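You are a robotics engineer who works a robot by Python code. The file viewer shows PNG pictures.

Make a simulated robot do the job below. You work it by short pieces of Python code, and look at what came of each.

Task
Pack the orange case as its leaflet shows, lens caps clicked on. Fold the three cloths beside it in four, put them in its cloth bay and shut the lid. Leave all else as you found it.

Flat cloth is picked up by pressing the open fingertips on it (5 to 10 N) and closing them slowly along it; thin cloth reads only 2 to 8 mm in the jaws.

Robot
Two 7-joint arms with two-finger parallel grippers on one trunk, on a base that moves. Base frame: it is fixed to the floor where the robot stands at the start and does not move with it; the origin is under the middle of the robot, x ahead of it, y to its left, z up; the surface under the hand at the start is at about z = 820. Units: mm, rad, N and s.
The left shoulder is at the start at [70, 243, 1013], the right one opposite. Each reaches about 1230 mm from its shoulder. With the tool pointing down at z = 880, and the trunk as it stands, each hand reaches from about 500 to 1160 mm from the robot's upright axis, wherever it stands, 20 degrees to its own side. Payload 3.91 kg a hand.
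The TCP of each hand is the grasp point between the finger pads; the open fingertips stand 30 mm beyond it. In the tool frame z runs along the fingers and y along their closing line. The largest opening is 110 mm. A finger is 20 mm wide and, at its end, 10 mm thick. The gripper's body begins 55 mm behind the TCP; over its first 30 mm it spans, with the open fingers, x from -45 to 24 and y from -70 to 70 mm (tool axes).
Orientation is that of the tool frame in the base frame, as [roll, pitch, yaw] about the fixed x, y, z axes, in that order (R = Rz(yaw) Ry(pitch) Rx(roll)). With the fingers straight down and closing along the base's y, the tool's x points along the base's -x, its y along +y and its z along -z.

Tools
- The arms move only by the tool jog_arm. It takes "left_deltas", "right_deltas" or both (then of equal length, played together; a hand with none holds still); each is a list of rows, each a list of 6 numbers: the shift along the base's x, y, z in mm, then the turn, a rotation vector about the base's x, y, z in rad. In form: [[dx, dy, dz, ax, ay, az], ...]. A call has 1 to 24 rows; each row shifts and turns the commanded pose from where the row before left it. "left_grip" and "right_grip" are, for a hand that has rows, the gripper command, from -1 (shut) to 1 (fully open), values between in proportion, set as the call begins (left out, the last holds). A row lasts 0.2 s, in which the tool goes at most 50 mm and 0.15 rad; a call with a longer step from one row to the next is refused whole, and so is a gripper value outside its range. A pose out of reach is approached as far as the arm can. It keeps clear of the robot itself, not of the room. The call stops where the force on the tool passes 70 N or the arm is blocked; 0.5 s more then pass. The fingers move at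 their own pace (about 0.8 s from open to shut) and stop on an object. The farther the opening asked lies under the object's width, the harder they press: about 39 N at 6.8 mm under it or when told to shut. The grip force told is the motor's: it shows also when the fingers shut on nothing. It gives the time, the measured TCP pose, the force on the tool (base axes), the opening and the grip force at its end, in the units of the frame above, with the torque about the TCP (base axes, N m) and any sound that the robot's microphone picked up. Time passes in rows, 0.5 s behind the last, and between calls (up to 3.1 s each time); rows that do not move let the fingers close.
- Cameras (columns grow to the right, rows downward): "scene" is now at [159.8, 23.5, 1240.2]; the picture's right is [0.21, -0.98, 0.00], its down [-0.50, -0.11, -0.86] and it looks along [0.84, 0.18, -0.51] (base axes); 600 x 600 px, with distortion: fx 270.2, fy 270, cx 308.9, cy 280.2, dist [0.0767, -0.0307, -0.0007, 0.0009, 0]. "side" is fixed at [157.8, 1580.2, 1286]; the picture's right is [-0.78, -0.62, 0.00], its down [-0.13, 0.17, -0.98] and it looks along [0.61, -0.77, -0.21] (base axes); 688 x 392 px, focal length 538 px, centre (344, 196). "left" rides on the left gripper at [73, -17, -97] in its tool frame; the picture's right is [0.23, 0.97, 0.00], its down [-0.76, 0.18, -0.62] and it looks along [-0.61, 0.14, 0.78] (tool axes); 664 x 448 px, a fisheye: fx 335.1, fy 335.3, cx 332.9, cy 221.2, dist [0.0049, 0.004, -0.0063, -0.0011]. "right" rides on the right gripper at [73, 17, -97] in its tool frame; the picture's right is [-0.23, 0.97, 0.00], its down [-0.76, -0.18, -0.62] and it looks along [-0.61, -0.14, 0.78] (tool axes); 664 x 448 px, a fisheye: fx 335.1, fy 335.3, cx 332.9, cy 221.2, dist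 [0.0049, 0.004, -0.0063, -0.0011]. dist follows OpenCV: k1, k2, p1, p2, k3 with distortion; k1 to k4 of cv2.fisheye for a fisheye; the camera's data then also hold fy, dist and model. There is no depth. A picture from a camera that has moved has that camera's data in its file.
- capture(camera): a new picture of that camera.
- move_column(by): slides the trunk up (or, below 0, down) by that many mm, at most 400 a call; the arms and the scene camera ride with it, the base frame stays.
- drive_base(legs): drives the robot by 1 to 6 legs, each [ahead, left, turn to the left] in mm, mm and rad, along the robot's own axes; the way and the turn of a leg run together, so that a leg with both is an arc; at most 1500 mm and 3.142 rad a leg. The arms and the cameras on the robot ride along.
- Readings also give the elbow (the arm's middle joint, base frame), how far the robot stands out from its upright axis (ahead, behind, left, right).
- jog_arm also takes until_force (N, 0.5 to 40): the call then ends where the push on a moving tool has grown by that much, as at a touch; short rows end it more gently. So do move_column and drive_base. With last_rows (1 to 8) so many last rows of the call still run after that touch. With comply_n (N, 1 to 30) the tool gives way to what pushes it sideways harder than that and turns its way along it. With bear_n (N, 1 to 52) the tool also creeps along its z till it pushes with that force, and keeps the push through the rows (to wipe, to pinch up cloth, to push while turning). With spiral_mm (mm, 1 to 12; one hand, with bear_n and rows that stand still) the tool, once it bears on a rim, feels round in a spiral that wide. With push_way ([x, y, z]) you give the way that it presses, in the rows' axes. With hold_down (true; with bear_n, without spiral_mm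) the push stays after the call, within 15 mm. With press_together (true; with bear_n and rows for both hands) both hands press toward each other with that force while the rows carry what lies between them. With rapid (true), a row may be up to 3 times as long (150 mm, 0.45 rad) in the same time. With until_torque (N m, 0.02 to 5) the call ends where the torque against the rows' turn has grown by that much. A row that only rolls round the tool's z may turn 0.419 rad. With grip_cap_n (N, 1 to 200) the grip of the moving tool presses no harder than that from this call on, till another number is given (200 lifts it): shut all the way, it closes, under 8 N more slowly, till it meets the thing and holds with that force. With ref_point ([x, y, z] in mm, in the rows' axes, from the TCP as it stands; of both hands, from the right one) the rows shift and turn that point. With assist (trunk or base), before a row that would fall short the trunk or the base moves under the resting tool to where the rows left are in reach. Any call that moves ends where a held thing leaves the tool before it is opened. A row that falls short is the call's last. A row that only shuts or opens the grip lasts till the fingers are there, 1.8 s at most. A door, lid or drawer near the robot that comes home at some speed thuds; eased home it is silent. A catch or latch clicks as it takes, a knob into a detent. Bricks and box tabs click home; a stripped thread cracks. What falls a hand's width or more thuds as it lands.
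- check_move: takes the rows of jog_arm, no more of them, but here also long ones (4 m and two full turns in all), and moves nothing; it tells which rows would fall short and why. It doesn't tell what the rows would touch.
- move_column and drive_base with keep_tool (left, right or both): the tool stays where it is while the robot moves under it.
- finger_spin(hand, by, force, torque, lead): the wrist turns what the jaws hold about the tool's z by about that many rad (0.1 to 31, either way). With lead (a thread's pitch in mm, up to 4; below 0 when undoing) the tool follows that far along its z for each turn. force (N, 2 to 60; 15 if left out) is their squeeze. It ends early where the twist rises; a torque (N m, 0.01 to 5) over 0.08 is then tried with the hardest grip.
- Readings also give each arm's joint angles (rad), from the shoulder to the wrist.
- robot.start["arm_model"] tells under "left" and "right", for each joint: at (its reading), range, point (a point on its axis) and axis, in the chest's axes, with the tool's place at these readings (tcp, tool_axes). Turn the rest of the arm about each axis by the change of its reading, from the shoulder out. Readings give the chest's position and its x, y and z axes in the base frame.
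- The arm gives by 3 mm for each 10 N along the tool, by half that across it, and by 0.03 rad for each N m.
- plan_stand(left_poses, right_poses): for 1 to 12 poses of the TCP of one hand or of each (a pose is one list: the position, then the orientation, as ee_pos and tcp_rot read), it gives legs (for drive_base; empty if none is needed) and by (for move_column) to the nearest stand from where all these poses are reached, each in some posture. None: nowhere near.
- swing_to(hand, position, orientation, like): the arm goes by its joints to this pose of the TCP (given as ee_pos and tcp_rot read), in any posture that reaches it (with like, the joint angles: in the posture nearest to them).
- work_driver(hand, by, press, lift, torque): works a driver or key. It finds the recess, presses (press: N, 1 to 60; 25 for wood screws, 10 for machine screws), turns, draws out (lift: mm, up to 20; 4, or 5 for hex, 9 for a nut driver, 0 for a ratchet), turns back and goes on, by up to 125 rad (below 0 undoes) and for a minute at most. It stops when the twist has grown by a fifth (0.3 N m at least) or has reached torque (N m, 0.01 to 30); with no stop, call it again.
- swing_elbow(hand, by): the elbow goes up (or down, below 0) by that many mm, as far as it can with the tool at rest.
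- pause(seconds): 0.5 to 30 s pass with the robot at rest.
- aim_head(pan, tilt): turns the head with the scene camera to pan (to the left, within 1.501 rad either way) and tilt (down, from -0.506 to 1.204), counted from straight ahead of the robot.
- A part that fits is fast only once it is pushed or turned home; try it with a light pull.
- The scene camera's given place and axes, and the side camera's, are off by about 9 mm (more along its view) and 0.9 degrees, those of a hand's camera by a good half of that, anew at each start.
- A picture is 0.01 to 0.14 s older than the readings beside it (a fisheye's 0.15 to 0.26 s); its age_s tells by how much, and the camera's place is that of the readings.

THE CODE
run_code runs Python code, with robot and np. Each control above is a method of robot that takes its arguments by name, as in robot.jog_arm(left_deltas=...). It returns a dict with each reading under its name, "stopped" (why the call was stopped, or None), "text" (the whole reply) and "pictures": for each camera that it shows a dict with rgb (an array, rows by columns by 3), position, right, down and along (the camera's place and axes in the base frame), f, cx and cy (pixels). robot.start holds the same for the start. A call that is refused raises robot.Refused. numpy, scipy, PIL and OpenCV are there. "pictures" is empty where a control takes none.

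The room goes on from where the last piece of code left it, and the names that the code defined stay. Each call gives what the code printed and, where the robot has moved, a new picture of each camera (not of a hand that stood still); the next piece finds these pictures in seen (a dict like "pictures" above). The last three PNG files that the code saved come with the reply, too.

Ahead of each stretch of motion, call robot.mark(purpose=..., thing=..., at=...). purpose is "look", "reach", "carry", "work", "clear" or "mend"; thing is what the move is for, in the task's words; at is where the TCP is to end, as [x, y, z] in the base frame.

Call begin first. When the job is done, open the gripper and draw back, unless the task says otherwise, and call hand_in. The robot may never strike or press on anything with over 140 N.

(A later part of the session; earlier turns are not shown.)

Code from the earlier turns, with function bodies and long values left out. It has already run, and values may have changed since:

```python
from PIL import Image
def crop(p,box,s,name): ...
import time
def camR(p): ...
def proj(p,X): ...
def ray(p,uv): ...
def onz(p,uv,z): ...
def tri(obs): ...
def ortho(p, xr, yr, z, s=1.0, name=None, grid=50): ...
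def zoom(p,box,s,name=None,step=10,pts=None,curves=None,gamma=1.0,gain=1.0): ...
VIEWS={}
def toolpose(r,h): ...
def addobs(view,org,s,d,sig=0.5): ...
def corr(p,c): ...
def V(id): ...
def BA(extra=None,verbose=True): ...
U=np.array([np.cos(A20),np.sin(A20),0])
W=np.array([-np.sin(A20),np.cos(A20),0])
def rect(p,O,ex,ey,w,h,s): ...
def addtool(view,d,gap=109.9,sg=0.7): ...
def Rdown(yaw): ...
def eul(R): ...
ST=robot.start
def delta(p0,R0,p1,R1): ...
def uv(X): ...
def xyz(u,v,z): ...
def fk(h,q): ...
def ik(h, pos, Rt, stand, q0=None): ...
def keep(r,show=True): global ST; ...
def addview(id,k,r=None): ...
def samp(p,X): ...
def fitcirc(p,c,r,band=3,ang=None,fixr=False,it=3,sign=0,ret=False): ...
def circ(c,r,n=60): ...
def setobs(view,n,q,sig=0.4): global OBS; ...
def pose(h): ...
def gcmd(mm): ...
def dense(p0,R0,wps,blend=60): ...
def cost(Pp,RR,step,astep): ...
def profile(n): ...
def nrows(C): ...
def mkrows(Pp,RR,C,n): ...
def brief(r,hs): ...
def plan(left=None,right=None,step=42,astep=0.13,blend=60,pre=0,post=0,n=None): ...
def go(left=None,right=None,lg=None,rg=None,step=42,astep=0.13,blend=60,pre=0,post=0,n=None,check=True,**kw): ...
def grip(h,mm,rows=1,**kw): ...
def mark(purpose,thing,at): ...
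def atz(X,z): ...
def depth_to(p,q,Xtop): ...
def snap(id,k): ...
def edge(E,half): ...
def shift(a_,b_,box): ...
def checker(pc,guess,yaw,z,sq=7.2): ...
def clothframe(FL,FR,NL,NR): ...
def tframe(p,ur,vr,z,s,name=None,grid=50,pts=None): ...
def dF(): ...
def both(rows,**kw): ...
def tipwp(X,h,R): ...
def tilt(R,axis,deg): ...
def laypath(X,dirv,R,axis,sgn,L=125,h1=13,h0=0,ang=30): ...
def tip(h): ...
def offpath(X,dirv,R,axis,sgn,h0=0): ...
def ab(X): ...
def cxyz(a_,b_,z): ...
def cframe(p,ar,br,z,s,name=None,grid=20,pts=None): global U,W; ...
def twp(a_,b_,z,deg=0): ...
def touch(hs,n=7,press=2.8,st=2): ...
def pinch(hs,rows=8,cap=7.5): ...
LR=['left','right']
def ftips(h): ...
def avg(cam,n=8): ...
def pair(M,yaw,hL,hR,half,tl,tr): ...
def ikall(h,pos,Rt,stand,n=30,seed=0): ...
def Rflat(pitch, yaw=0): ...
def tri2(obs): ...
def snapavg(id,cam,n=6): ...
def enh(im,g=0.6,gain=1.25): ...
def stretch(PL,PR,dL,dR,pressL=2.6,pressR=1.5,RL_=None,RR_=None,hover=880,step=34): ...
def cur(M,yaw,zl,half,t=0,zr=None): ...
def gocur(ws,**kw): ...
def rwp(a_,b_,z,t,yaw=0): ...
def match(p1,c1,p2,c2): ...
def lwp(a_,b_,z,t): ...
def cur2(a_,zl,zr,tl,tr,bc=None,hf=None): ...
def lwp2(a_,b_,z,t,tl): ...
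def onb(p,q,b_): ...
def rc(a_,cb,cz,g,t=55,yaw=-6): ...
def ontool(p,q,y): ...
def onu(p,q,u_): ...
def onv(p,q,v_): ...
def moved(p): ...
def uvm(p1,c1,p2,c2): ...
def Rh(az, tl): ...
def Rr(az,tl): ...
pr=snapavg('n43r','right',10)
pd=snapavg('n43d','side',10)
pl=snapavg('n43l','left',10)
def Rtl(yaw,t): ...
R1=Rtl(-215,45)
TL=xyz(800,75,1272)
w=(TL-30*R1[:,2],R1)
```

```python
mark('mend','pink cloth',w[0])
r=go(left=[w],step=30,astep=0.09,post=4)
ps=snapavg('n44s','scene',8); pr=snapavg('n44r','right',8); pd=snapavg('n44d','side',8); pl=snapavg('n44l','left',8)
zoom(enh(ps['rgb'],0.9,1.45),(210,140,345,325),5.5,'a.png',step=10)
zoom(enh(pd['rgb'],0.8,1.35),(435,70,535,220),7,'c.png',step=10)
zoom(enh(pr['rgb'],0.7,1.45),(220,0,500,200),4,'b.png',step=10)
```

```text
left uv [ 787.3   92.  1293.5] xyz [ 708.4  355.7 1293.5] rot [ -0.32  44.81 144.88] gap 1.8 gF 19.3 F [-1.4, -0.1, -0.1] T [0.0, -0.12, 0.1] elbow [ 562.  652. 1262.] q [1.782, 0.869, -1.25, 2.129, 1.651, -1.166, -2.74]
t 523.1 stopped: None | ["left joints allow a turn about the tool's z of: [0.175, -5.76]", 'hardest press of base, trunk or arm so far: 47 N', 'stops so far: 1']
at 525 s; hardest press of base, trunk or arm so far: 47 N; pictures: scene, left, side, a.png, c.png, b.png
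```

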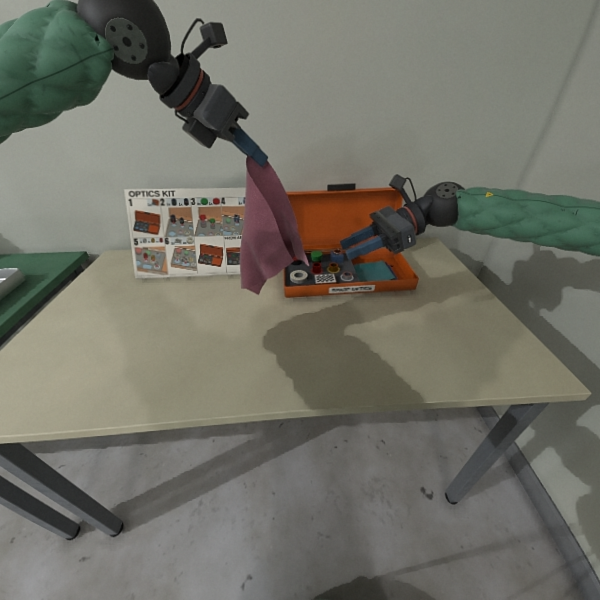

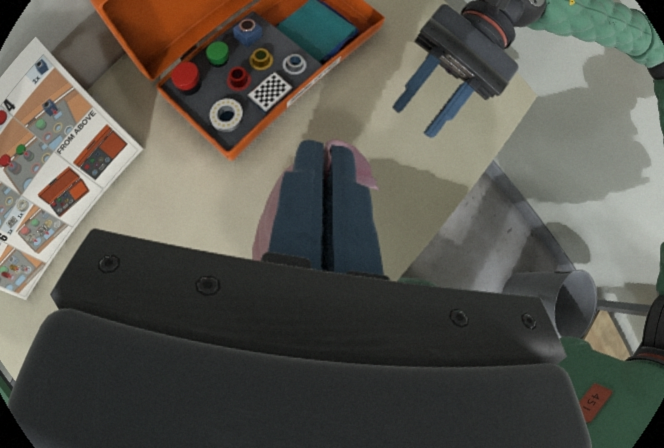

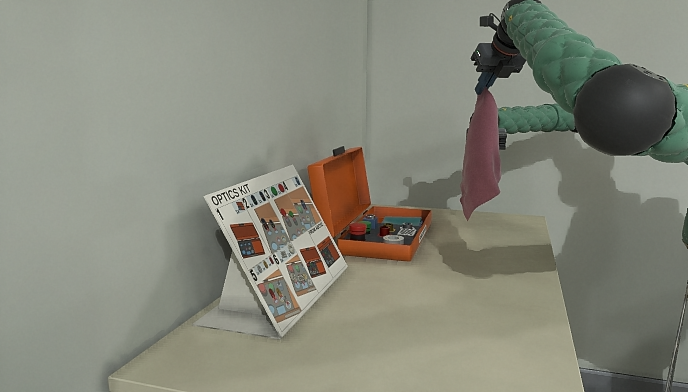

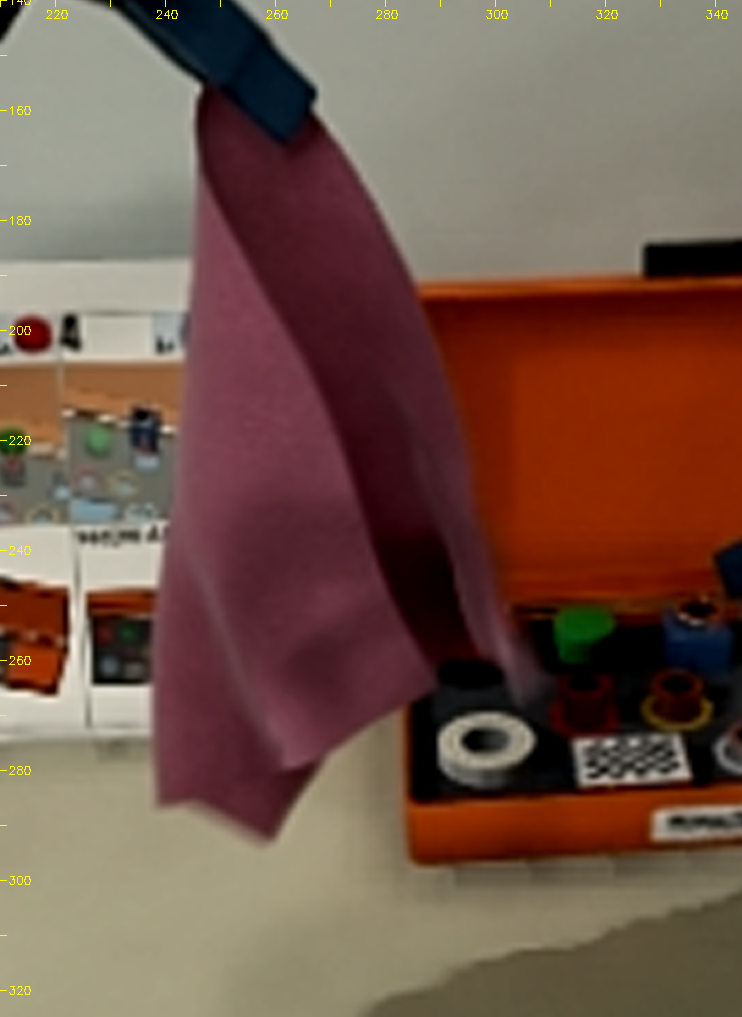

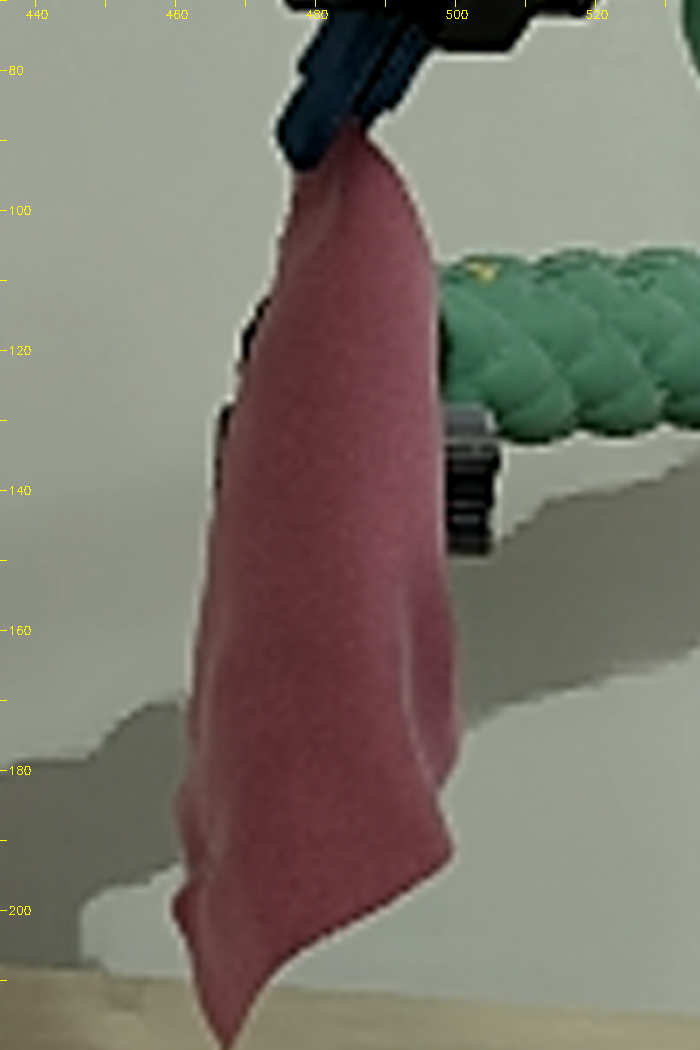

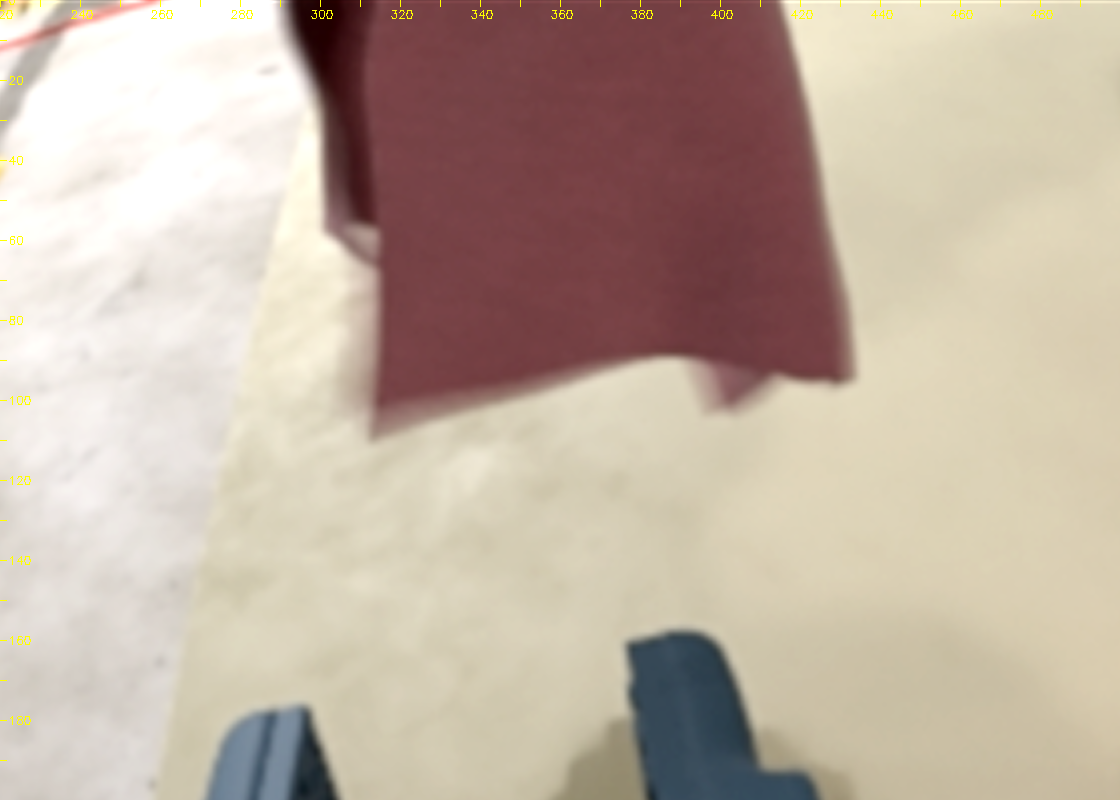

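```python
ps=snapavg('n45s','scene',14); pr=snapavg('n45r','right',10); pl=snapavg('n45l','left',8)
zoom(enh(ps['rgb'],0.8,1.5),(250,215,330,300),12,'a.png',step=5)
zoom(enh(pr['rgb'],0.7,1.45),(270,0,460,140),6,'b.png',step=10)
zoom(enh(pl['rgb'],0.8,1.45),(290,110,420,230),7,'c.png',step=10)
```

```text
at 525 s; hardest press of base, trunk or arm so far: 47 N; pictures: a.png, b.png, c.png
```

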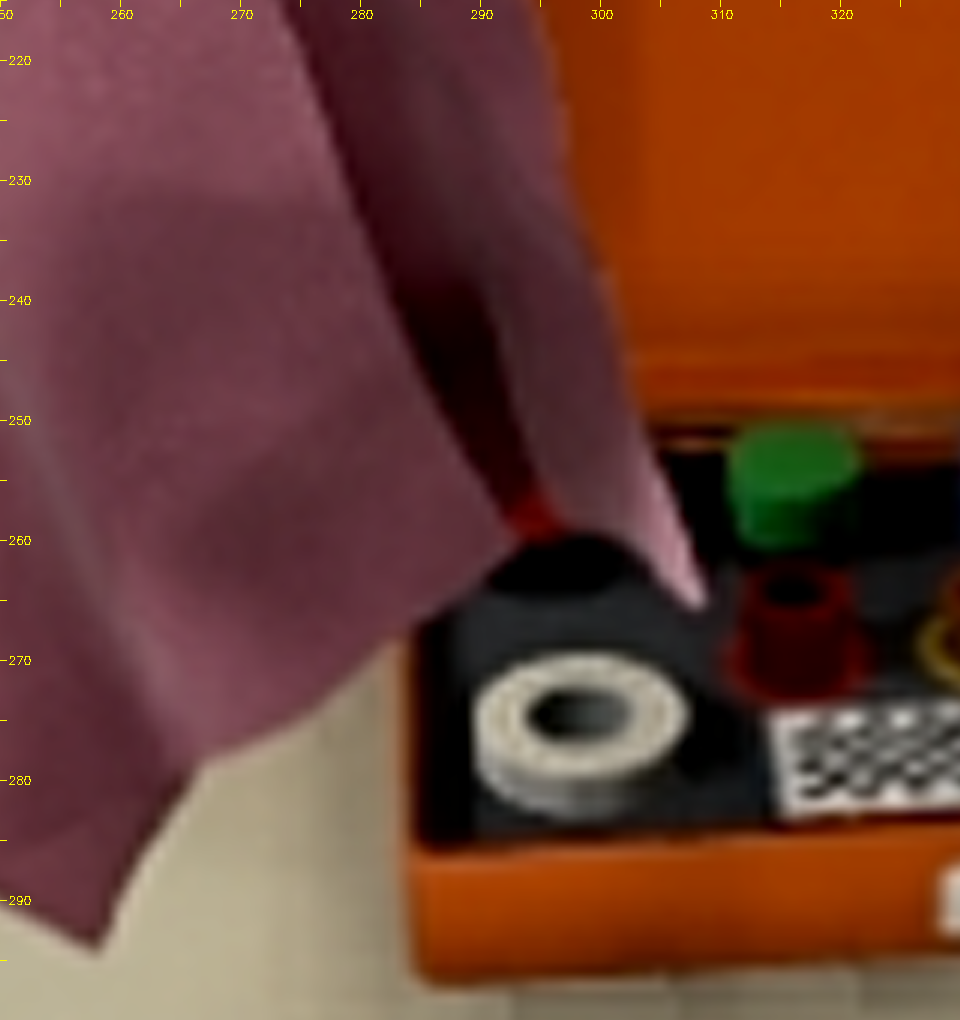

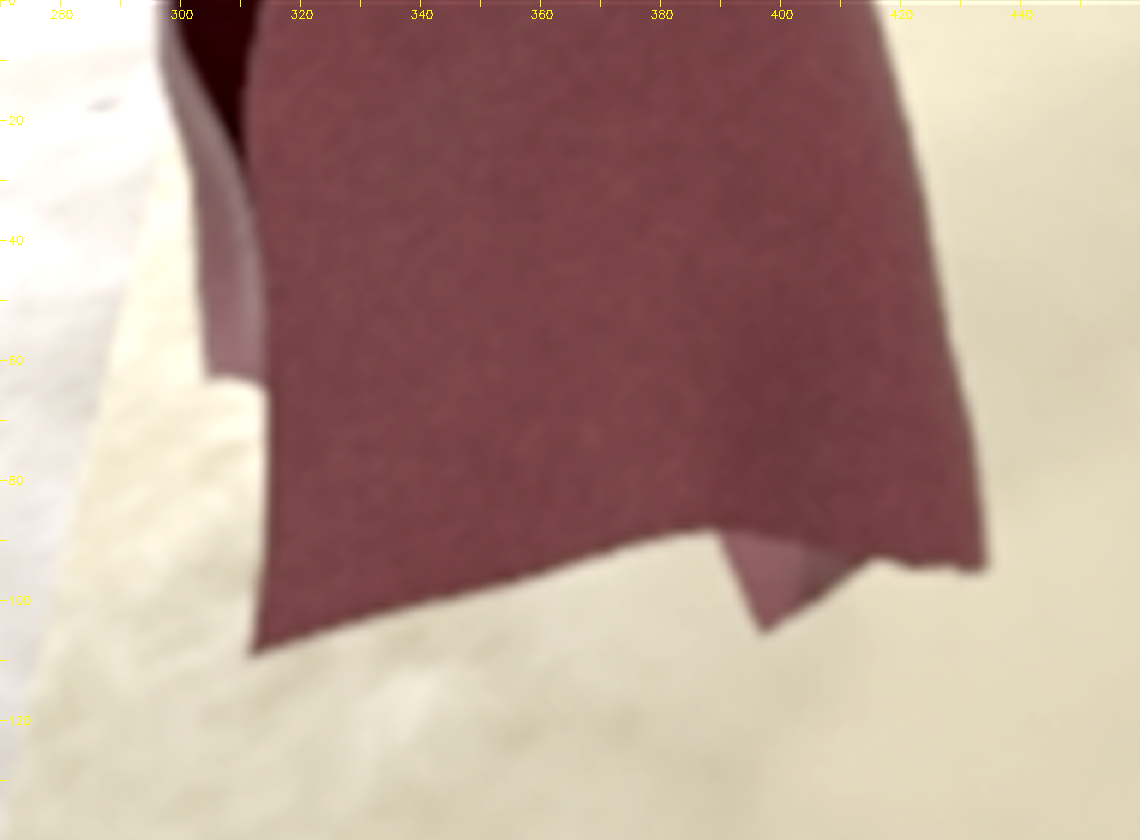

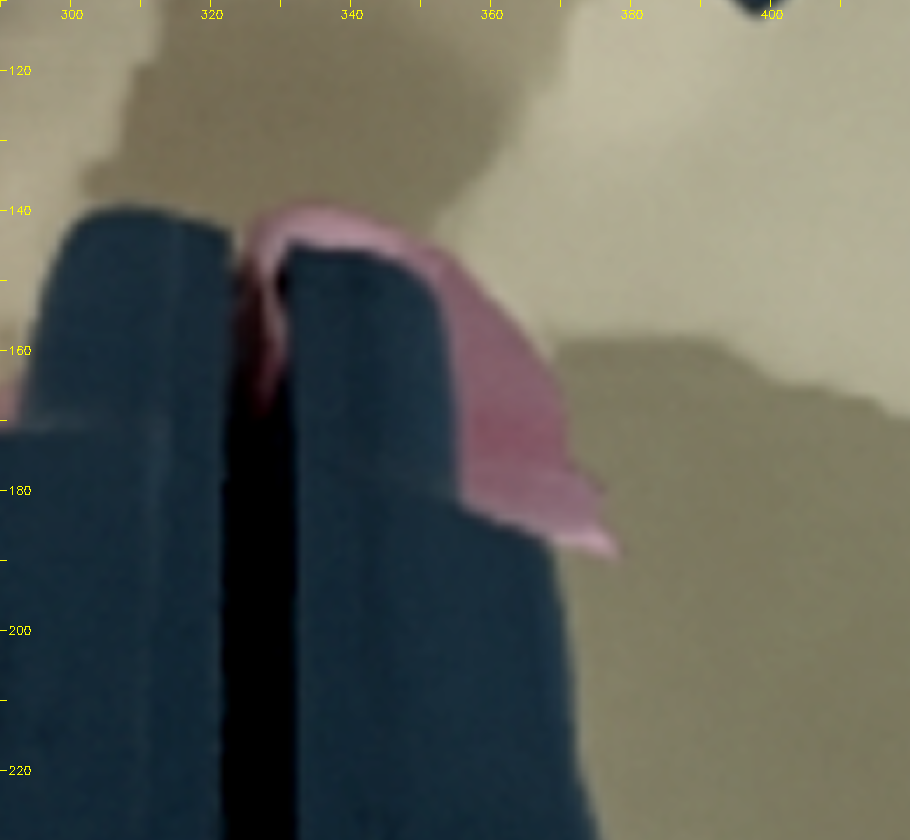

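```python
for nm,o in [('C',[(pr,(311.5,109.5)),(ps,(308.5,265.7))]),('C l',[(pr,(311.5,109.5)),(pl,(378.5,189.5))]),('bottom',[(pr,(397.5,105.5)),(ps,(258,294.5))])]:
    X,er=tri2(o); print(nm,uv(X).round(1),er)
print('C edge'); uvm(pr,[(313.5,95),(314.5,75),(314,50),(311,20)],ps,[(308.5,265.7),(306,257),(302.5,248),(300,237),(296,228),(294,215)])
print('C hem'); uvm(pr,[(325,105),(340,100.5),(358,96),(375,90.5),(390,88),(415,93),(434,95)],ps,[(308.5,265.7),(305,263),(302,260.5),(299,259.5),(295,260),(285,262),(270,268),(255,275)])
d_=ray(ps,np.array([[293,260.5]]))[0]
for u_ in(760,770,780,790): X=onu(ps,(293,260.5),u_); print('A?',uv(X).round(0),proj(pr,X).round(0))
print(uv(pose('right')[0]),uv(tip('right')))
```

```text
C [ 753.1   -3.9 1075.7] [0.2, 0.2]
C l [ 753.6   -2.6 1074.8] [0.8, 0.8]
bottom [807.2 120.5 959.8] [0.4, 0.4]
C edge
(313.5, 95) [307.1 260.7] [ 756.9   -1.3 1085.7] [0.1, 0.1]
(314.5, 75) [305.1 254.7] [ 760.5    2.4 1098.2] [0.0, 0.0]
(314, 50) [302.5 247.9] [ 763.5    7.5 1112.9] [0.1, 0.1]
(311, 20) [300.5 239. ] [ 766.4   10.9 1131.6] [0.0, 0.0]
C hem
(325, 105) [306.3 264. ] [ 761.5    0.3 1074.6] [0.0, 0.0]
(340, 100.5) [304.1 262.2] [ 770.9    4.6 1073.2] [0.1, 0.1]
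(358, 96) [301.5 260.3] [ 782.4    9.9 1070.9] [0.0, 0.0]
(375, 90.5) [296.9 259.8] [ 793.4   19.8 1066. ] [0.0, 0.0]
(390, 88) [292.1 260.6] [ 803.6   31.  1057.9] [0.1, 0.1]
(415, 93) [288.9 261.2] [ 822.1   38.9 1044.7] [0.0, 0.0]
(434, 95) [285.1 262. ] [ 838.3   49.1 1032.6] [0.1, 0.1]
A? [ 760.   28. 1085.] [322.  68.]
A? [ 770.   28. 1079.] [338.  73.]
A? [ 780.   28. 1073.] [354.  78.]
A? [ 790.   29. 1067.] [370.  83.]
[ 783.88 -108.44 1107.2 ] [ 779.93  -80.83 1096.16]
at 525 s; hardest press of base, trunk or arm so far: 47 N; pictures: none, as the robot has not moved
```

```python
R1=Rtl(-190,45); TL=xyz(850,80,1272)
RGr=Rr(-38,66); Cc=xyz(840.6,-11,1075.5)
hd=atz(RGr[:,2],0); hd/=np.linalg.norm(hd)
TG=Cc+21*hd+[0,0,9]
wr=[(TG-100*RGr[:,2],RGr)]
mark('reach','pink cloth',TG-30*RGr[:,2])
r=go(left=[(TL-30*R1[:,2],R1)],right=wr,rg=24,step=14,astep=0.07,post=3)
time.sleep(0) if 'time' in globals() else None
ps=snapavg('n46s','scene',8); pr=snapavg('n46r','right',8); pl=snapavg('n46l','left',4)
ps=snapavg('n46s','scene',10); pr=snapavg('n46r','right',10)
zoom(enh(ps['rgb'],0.8,1.5),(260,200,350,290),11,'a.png',step=5)
zoom(enh(pr['rgb'],0.7,1.45),(240,0,460,220),4.8,'b.png',step=10)
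```

```text
left uv [ 831.4   90.3 1292.8] xyz [ 750.4  369.2 1292.8] rot [  0.21  45.09 170.32] gap 1.8 gF 19.0 F [-1.5, -0.3, 0.1] T [0.04, -0.12, 0.02] elbow [ 581.  623. 1294.] q [1.857, 0.796, -1.349, 2.107, 1.37, -1.297, -2.267]
right uv [ 797.3  -67.1 1124.9] xyz [ 772.2  209.6 1124.9] rot [  -1.41   65.72 -109.58] gap 23.4 gF 0.1 F [0.0, -0.5, 0.1] T [-0.04, -0.03, 0.07] elbow [ 473. -568. 1482.] q [2.48, 0.73, -2.569, 2.313, -0.335, -0.276, -0.773]
t 529.8 stopped: None | ["left joints allow a turn about the tool's z of: [0.698, -5.585]", "right joints allow a turn about the tool's z of: [5.585, -2.269]", 'hardest press of base, trunk or arm so far: 47 N', 'stops so far: 1']
at 531 s; hardest press of base, trunk or arm so far: 47 N; pictures: scene, right, left, side, a.png, b.png
```

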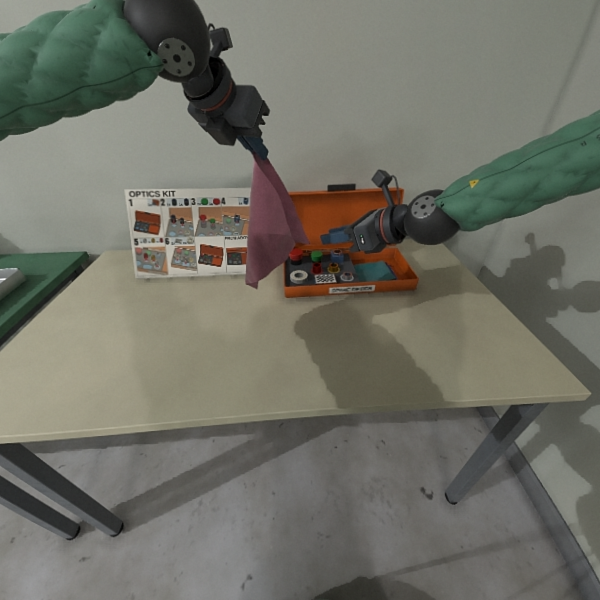

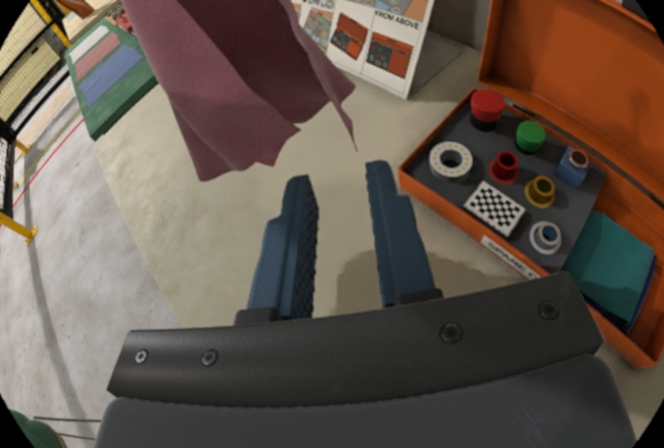

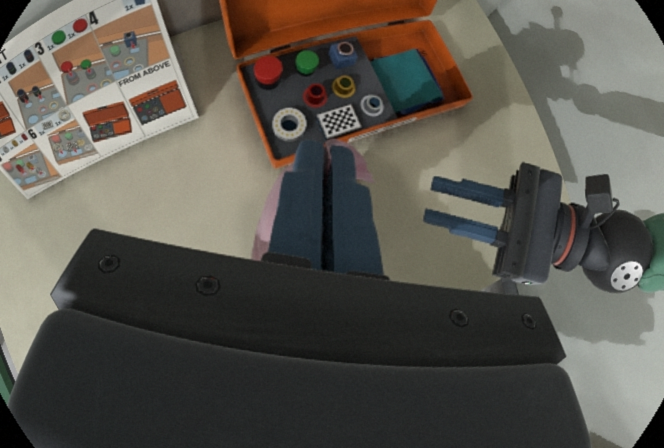

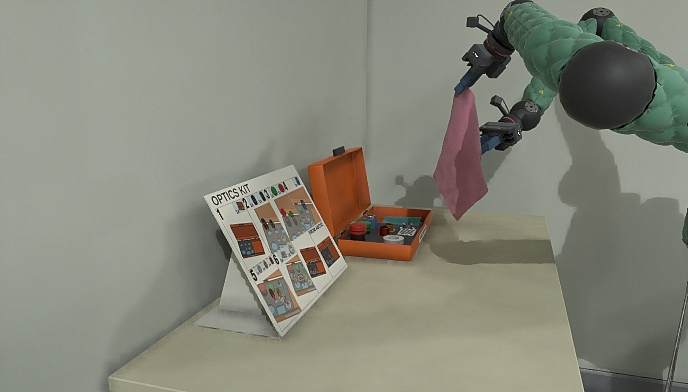

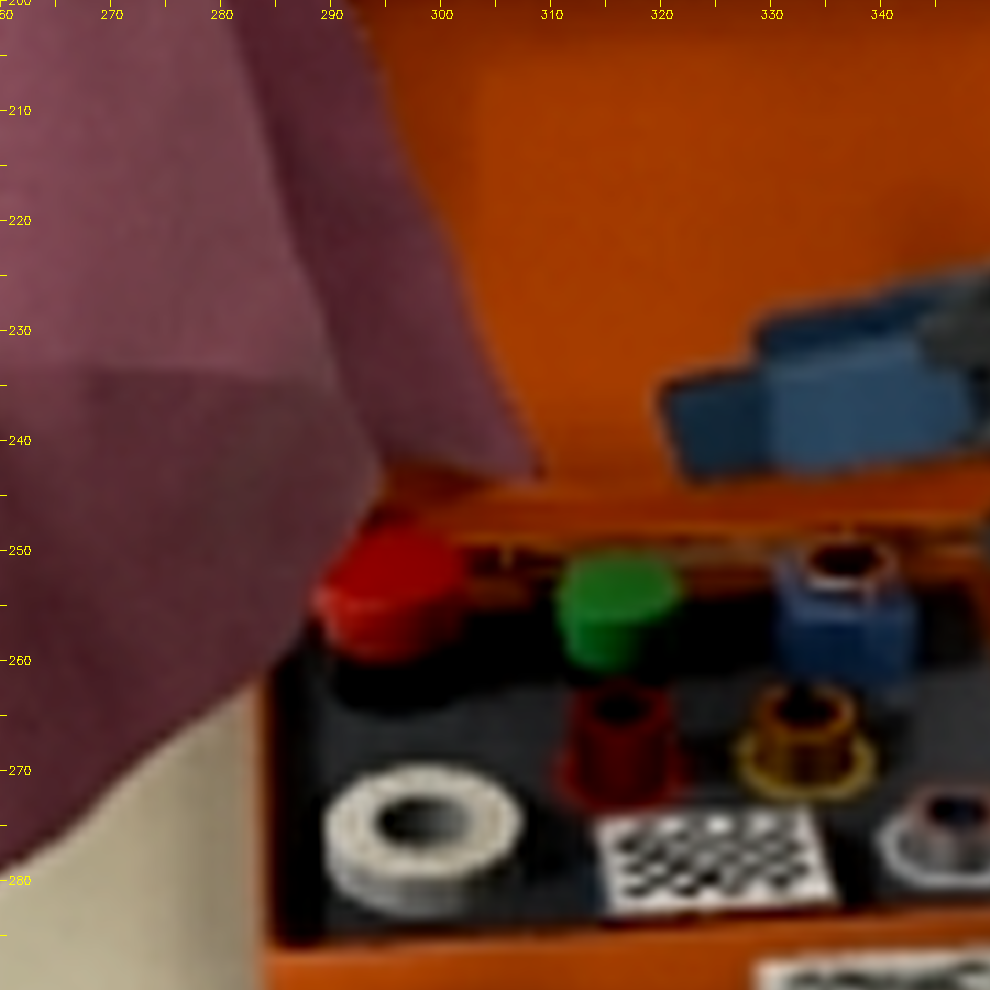

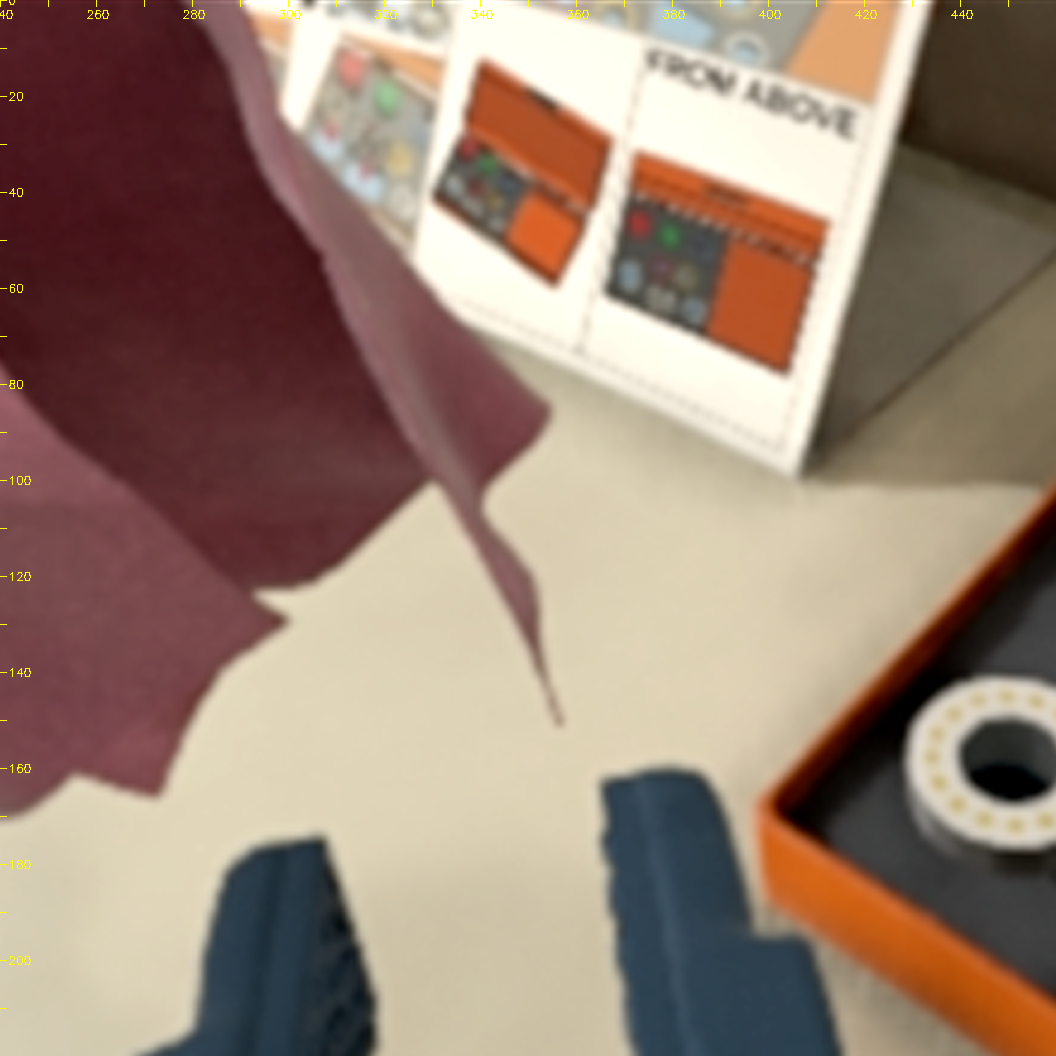

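```python
Cc,er=tri2([(pr,(357,151)),(ps,(309,243.8))]); print(uv(Cc).round(1),er)
Aa,er=tri2([(pr,(300.5,129.5)),(ps,(295,243))]); print('A',uv(Aa).round(1),er)
print('edge'); uvm(pr,[(350,135),(340,116),(322,85),(307,54)],ps,[(309,243.8),(304,233),(301,223),(296,212),(293,200)])
print('hem'); uvm(pr,[(353,138),(351,122),(340,105)],ps,[(309,243.8),(303,243),(296,241.5),(290,242)])
p0,R0=pose('right'); print(R0.T@(Cc-p0),R0.T@(Aa-p0))
```

```text
[ 852.7  -10.3 1072.7] [0.5, 0.5]
A [ 837.9   23.2 1084.4] [0.2, 0.2]
edge
(350, 135) [307.2 239.9] [ 853.8   -5.8 1083.2] [0.0, 0.0]
(340, 116) [304.9 234.9] [ 854.2   -0.5 1096.4] [0.1, 0.1]
(322, 85) [302.  226.3] [ 852.9    5.8 1119. ] [0.1, 0.1]
(307, 54) [298.9 218.5] [ 854.1   12.2 1137.7] [0.0, 0.0]
hem
(353, 138) [304.9 243.3] [ 859.    -0.5 1071.5] [0.0, 0.0]
(351, 122) [299.4 242.2] [ 869.7   12.6 1069. ] [0.0, 0.0]
(340, 105) [290.6 241.9] [ 879.2   34.4 1065.5] [0.0, 0.0]
[-15.04   8.76  93.32] [  2.39 -23.77 104.31]
at 531 s; hardest press of base, trunk or arm so far: 47 N; pictures: none, as the robot has not moved
```

```python
nn=np.array([-hd[1],hd[0],0]); TG=Cc+22*hd+2*nn+[0,0,9]
mark('reach','pink cloth',TG-30*RGr[:,2])
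r=go(right=[(TG-70*RGr[:,2],RGr),(TG-30*RGr[:,2],RGr)],step=14,blend=12)
ps=snapavg('n47s','scene',8); pr=snapavg('n47r','right',8)
zoom(enh(ps['rgb'],0.8,1.5),(260,200,350,290),11,'a.png',step=5)
zoom(enh(pr['rgb'],0.7,1.45),(220,40,440,260),4.8,'b.png',step=10)
```

```text
right uv [ 848.3  -12.5 1094.5] xyz [ 801.4  278.4 1094.5] rot [   0.02   66.   -107.92] gap 23.4 gF 0.0 F [0.0, -0.5, 0.1] T [-0.03, -0.03, 0.06] elbow [ 544. -515. 1464.] q [2.33, 0.613, -2.477, 2.194, -0.339, -0.326, -0.763]
t 533.3 stopped: None | ["right joints allow a turn about the tool's z of: [6.283, -2.443]", 'hardest press of base, trunk or arm so far: 47 N', 'stops so far: 1']
at 534 s; hardest press of base, trunk or arm so far: 47 N; pictures: scene, right, side, a.png, b.png
```

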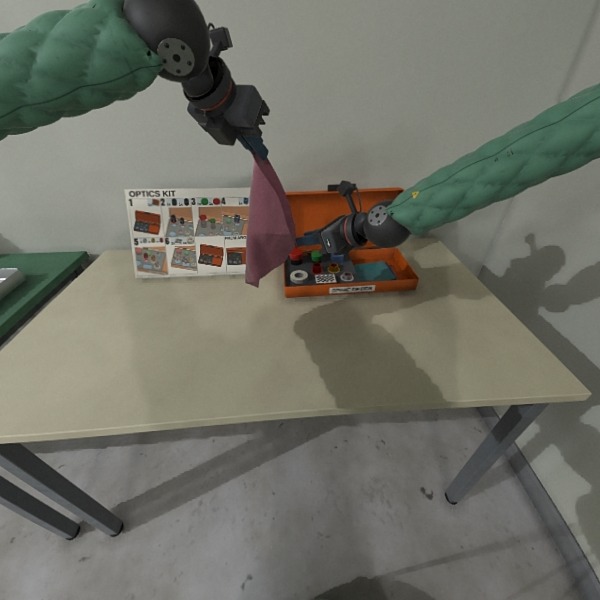

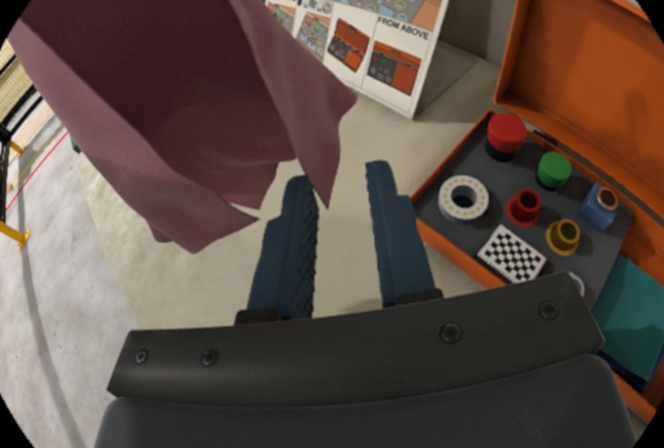

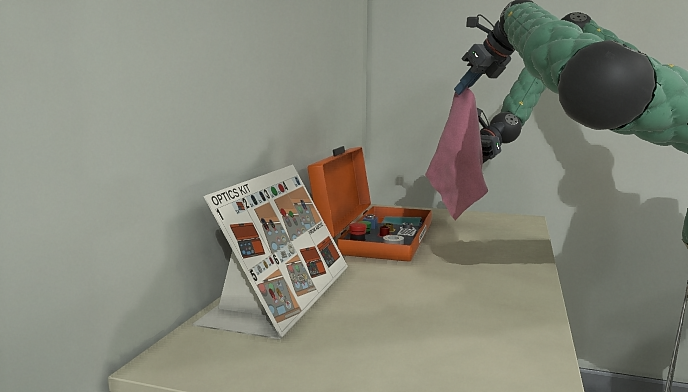

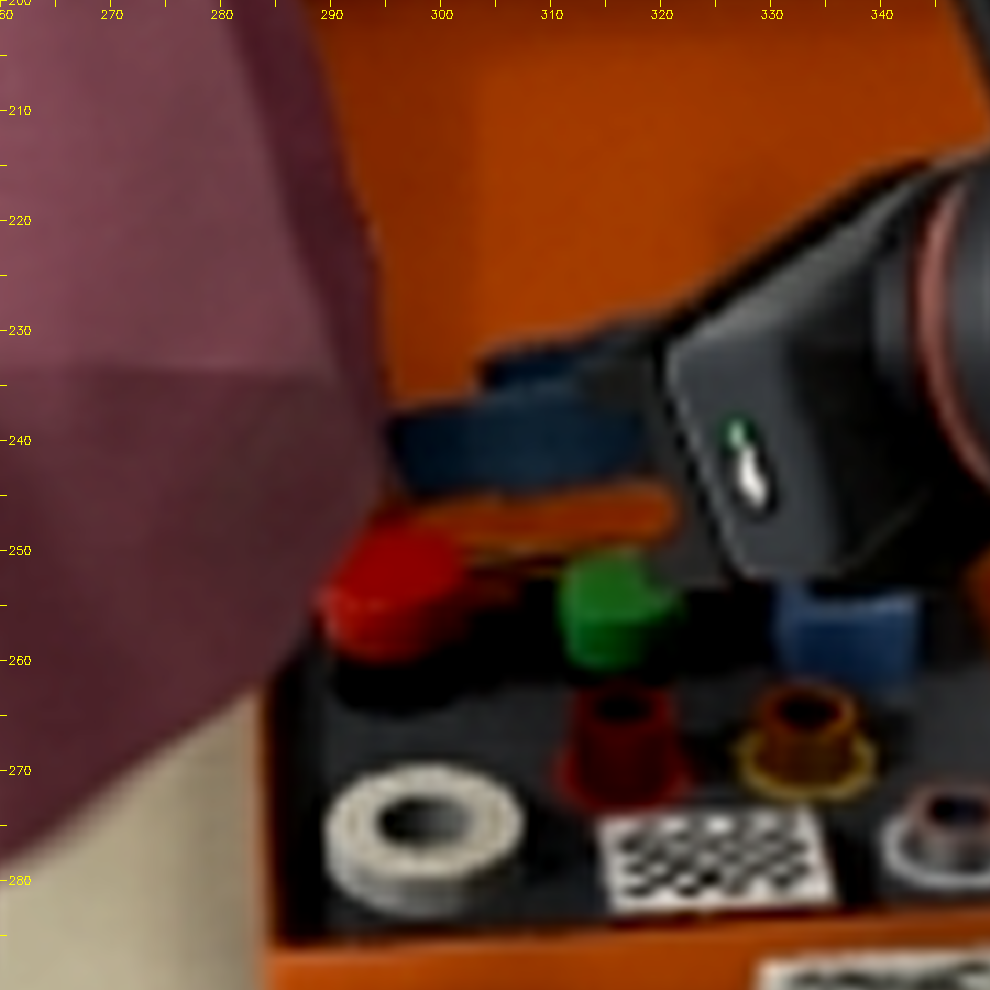

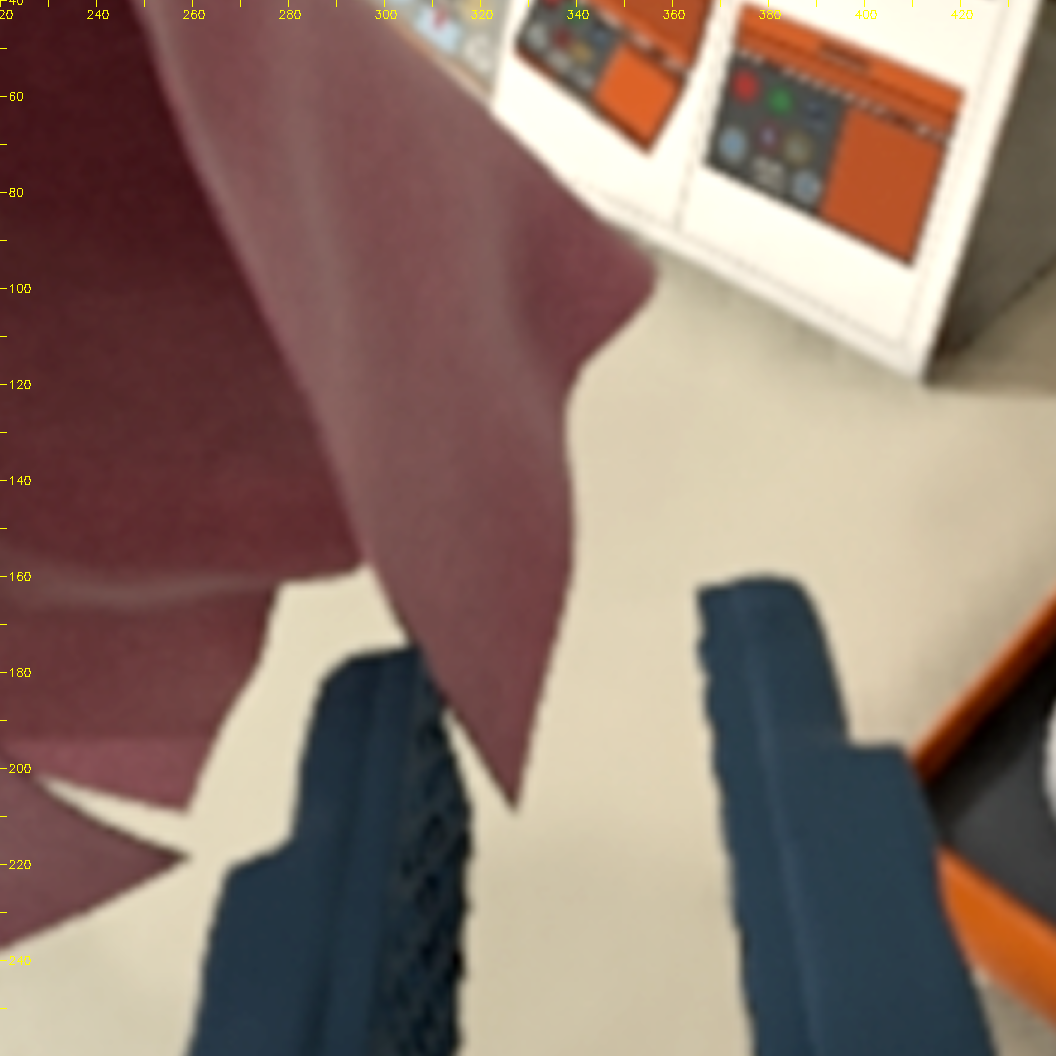

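```python
TG2=TG+4*nn+[0,0,-2]
r=go(right=[(TG2-30*RGr[:,2]-26*hd,RGr)],rg=31,step=12,post=2)
pr=snapavg('n48r','right',6); ps=snapavg('n48s','scene',6)
F=[TG2+RGr@np.array([sx*10,sy*15.5,0]) for sx in(1,-1) for sy in(1,-1)]
zoom(enh(pr['rgb'],0.7,1.45),(220,40,440,260),4.8,'b.png',step=10,pts=proj(pr,np.array(F)))
zoom(enh(ps['rgb'],0.8,1.5),(260,200,350,290),11,'a.png',step=5)
```

```text
right uv [ 828.8  -31.7 1091.5] xyz [ 789.7  253.7 1091.5] rot [  -0.09   66.   -108.09] gap 30.4 gF 0.0 F [0.3, -0.5, 0.0] T [-0.02, -0.03, 0.09] elbow [ 528. -535. 1462.] q [2.351, 0.656, -2.503, 2.241, -0.349, -0.332, -0.78]
t 535.4 stopped: None | ["right joints allow a turn about the tool's z of: [6.283, -2.443]", 'hardest press of base, trunk or arm so far: 47 N', 'stops so far: 1']
at 537 s; hardest press of base, trunk or arm so far: 47 N; pictures: scene, right, side, b.png, a.png
```

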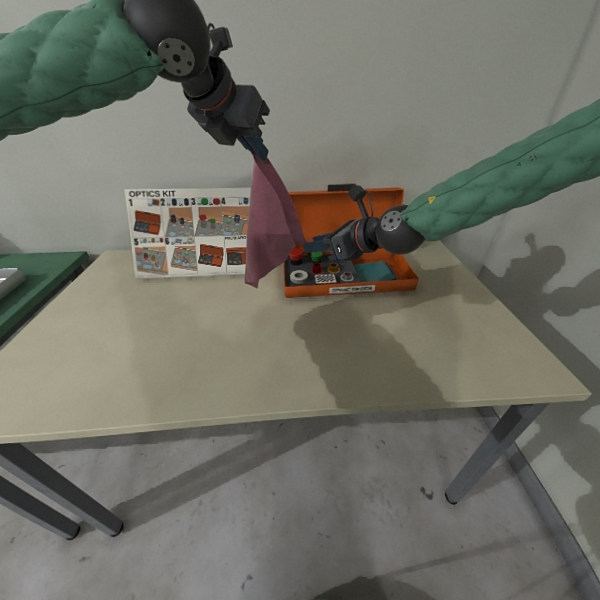

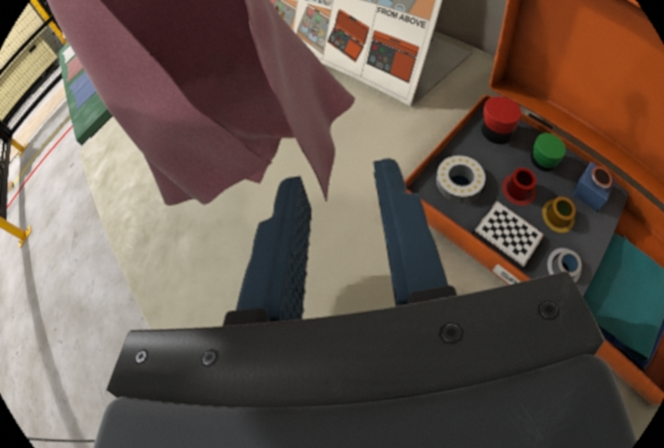

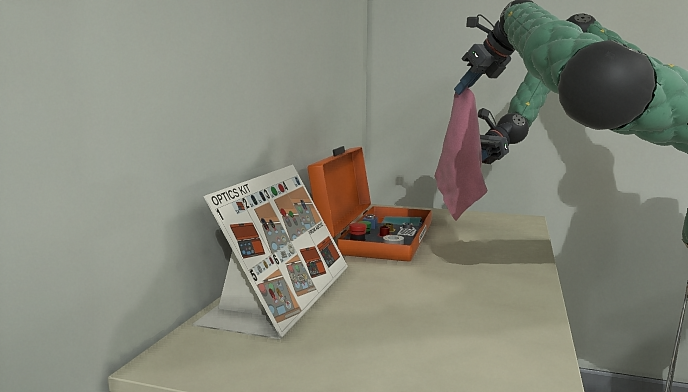

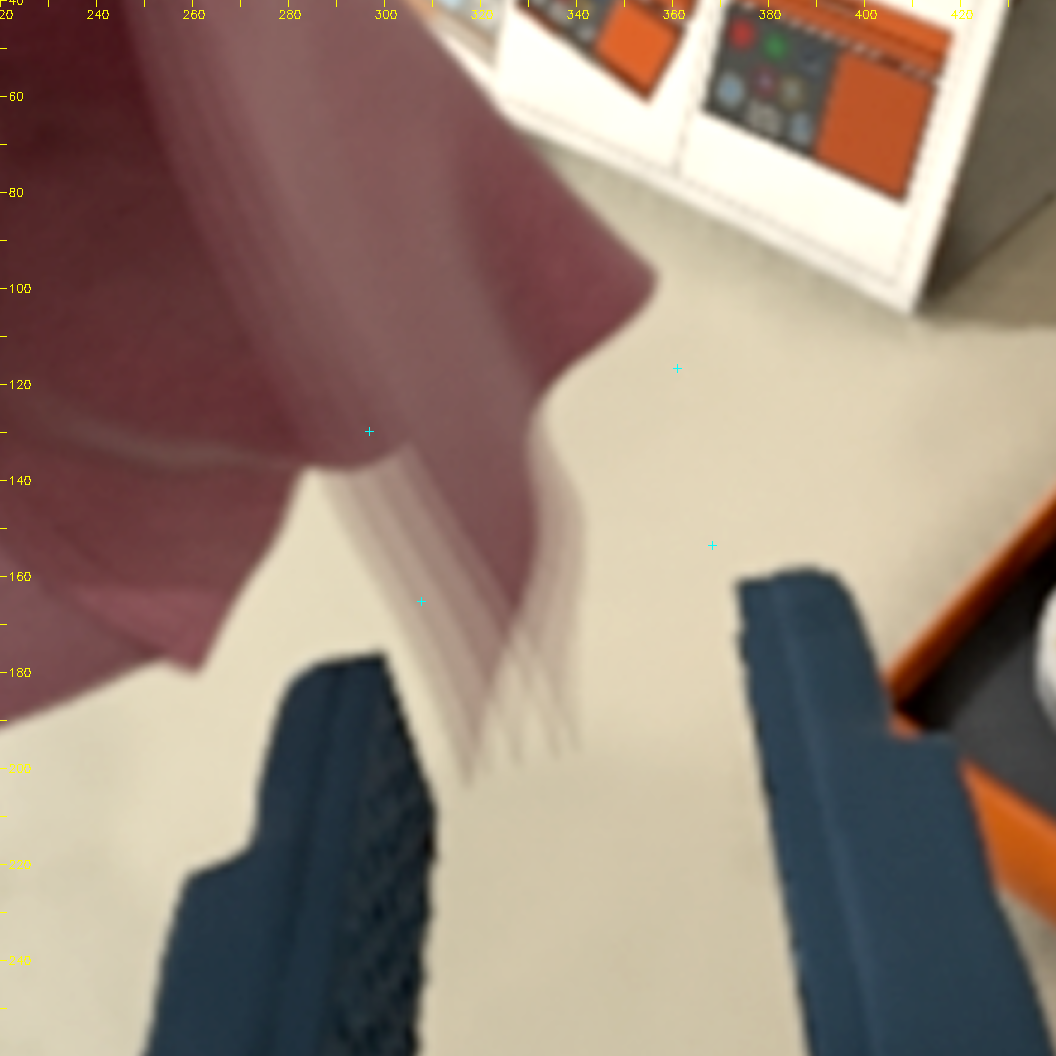

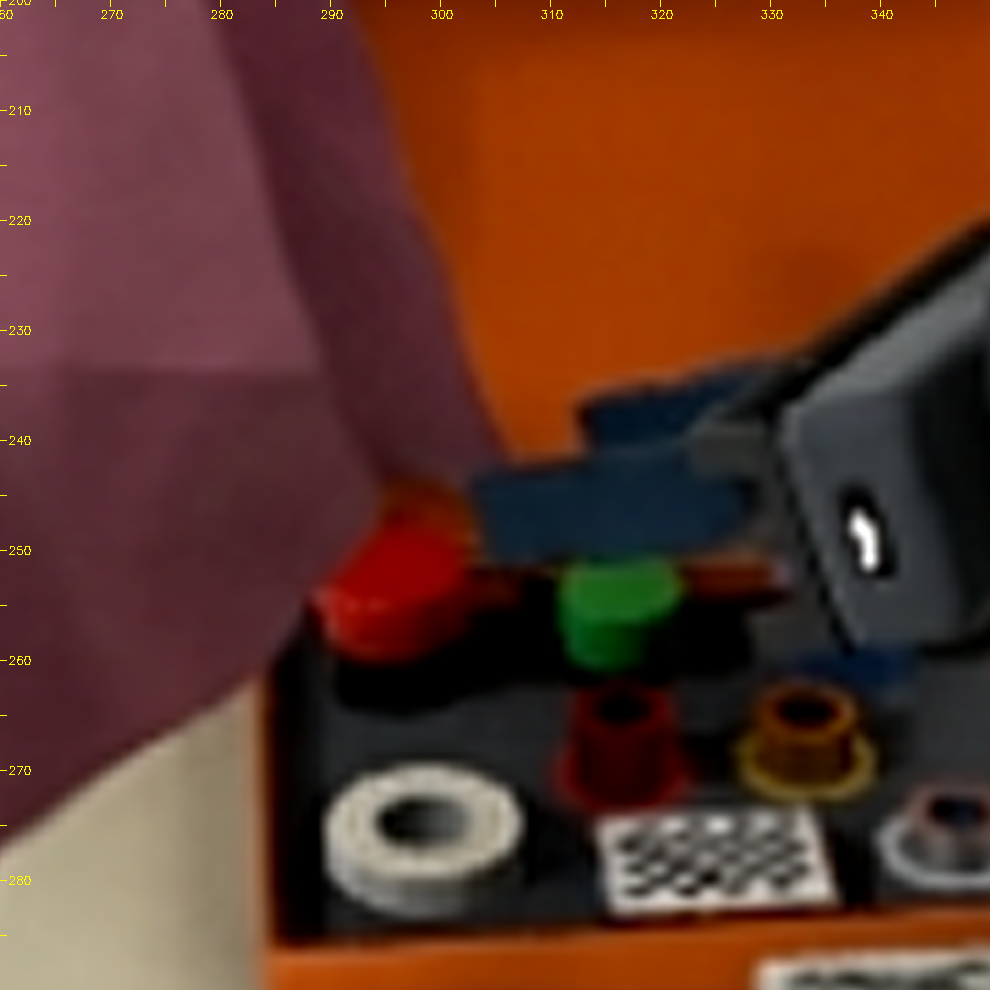

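```python
import inspect
brief(ST,LR)
```

```text
(p, box, s, name=None, step=10, pts=None, curves=None, gamma=1.0, gain=1.0)
left uv [ 831.4   90.7 1292.8] xyz [ 750.2  369.6 1292.8] rot [  0.21  45.09 170.32] gap 1.8 gF 19.0 F [-1.4, -0.4, 0.0] T [0.04, -0.12, 0.04] elbow [ 581.  624. 1294.] q [1.857, 0.796, -1.349, 2.107, 1.37, -1.297, -2.267]
right uv [ 828.8  -31.7 1091.5] xyz [ 789.7  253.7 1091.5] rot [  -0.09   66.   -108.09] gap 30.4 gF 0.0 F [0.3, -0.5, 0.0] T [-0.02, -0.03, 0.09] elbow [ 528. -535. 1462.] q [2.351, 0.656, -2.503, 2.241, -0.349, -0.332, -0.78]
t 535.4 stopped: None | ["right joints allow a turn about the tool's z of: [6.283, -2.443]", 'hardest press of base, trunk or arm so far: 47 N', 'stops so far: 1']
at 537 s; hardest press of base, trunk or arm so far: 47 N; pictures: none, as the robot has not moved
```

```python
print(sorted(VIEWS.keys(),key=str)[-20:])
pr=snapavg('pc1','right',3); ps=snapavg('pc2','scene',3)
print('TG2',uv(TG2),'tipR',uv(tip('right')))
print(proj(pr,np.array(ftips('right'))).round())
zoom(pr,(200,150,480,400),3.5,'a.png',pts=proj(pr,np.array(ftips('right'))),gamma=0.7)
Image.fromarray(enh(pr['rgb'])).save('b.png')
q=proj(ps,TG2); print(q)
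zoom(ps,(q[0]-70,q[1]-90,q[0]+70,q[1]+70),6,'c.png',pts=proj(ps,np.array(ftips('right'))),gamma=0.7)
```

```text
['right37', 'right38', 'right39', 'right4', 'right40', 'right41', 'right5', 'right7', 'right8', 'right9', 's', 's0', 's1', 's2', 'scene0', 'scene1', 'scene2', 'scene3', 'scene4', 'side0']
TG2 [ 861.49   10.69 1079.74] tipR [ 845.72  -10.09 1079.3 ]
[[312. 210.]
 [292. 214.]
 [377. 198.]
 [399. 195.]
 [300. 174.]
 [278. 179.]
 [370. 160.]
 [393. 156.]]
[300.34 239.85]
at 537 s; hardest press of base, trunk or arm so far: 47 N; pictures: a.png, b.png, c.png
```

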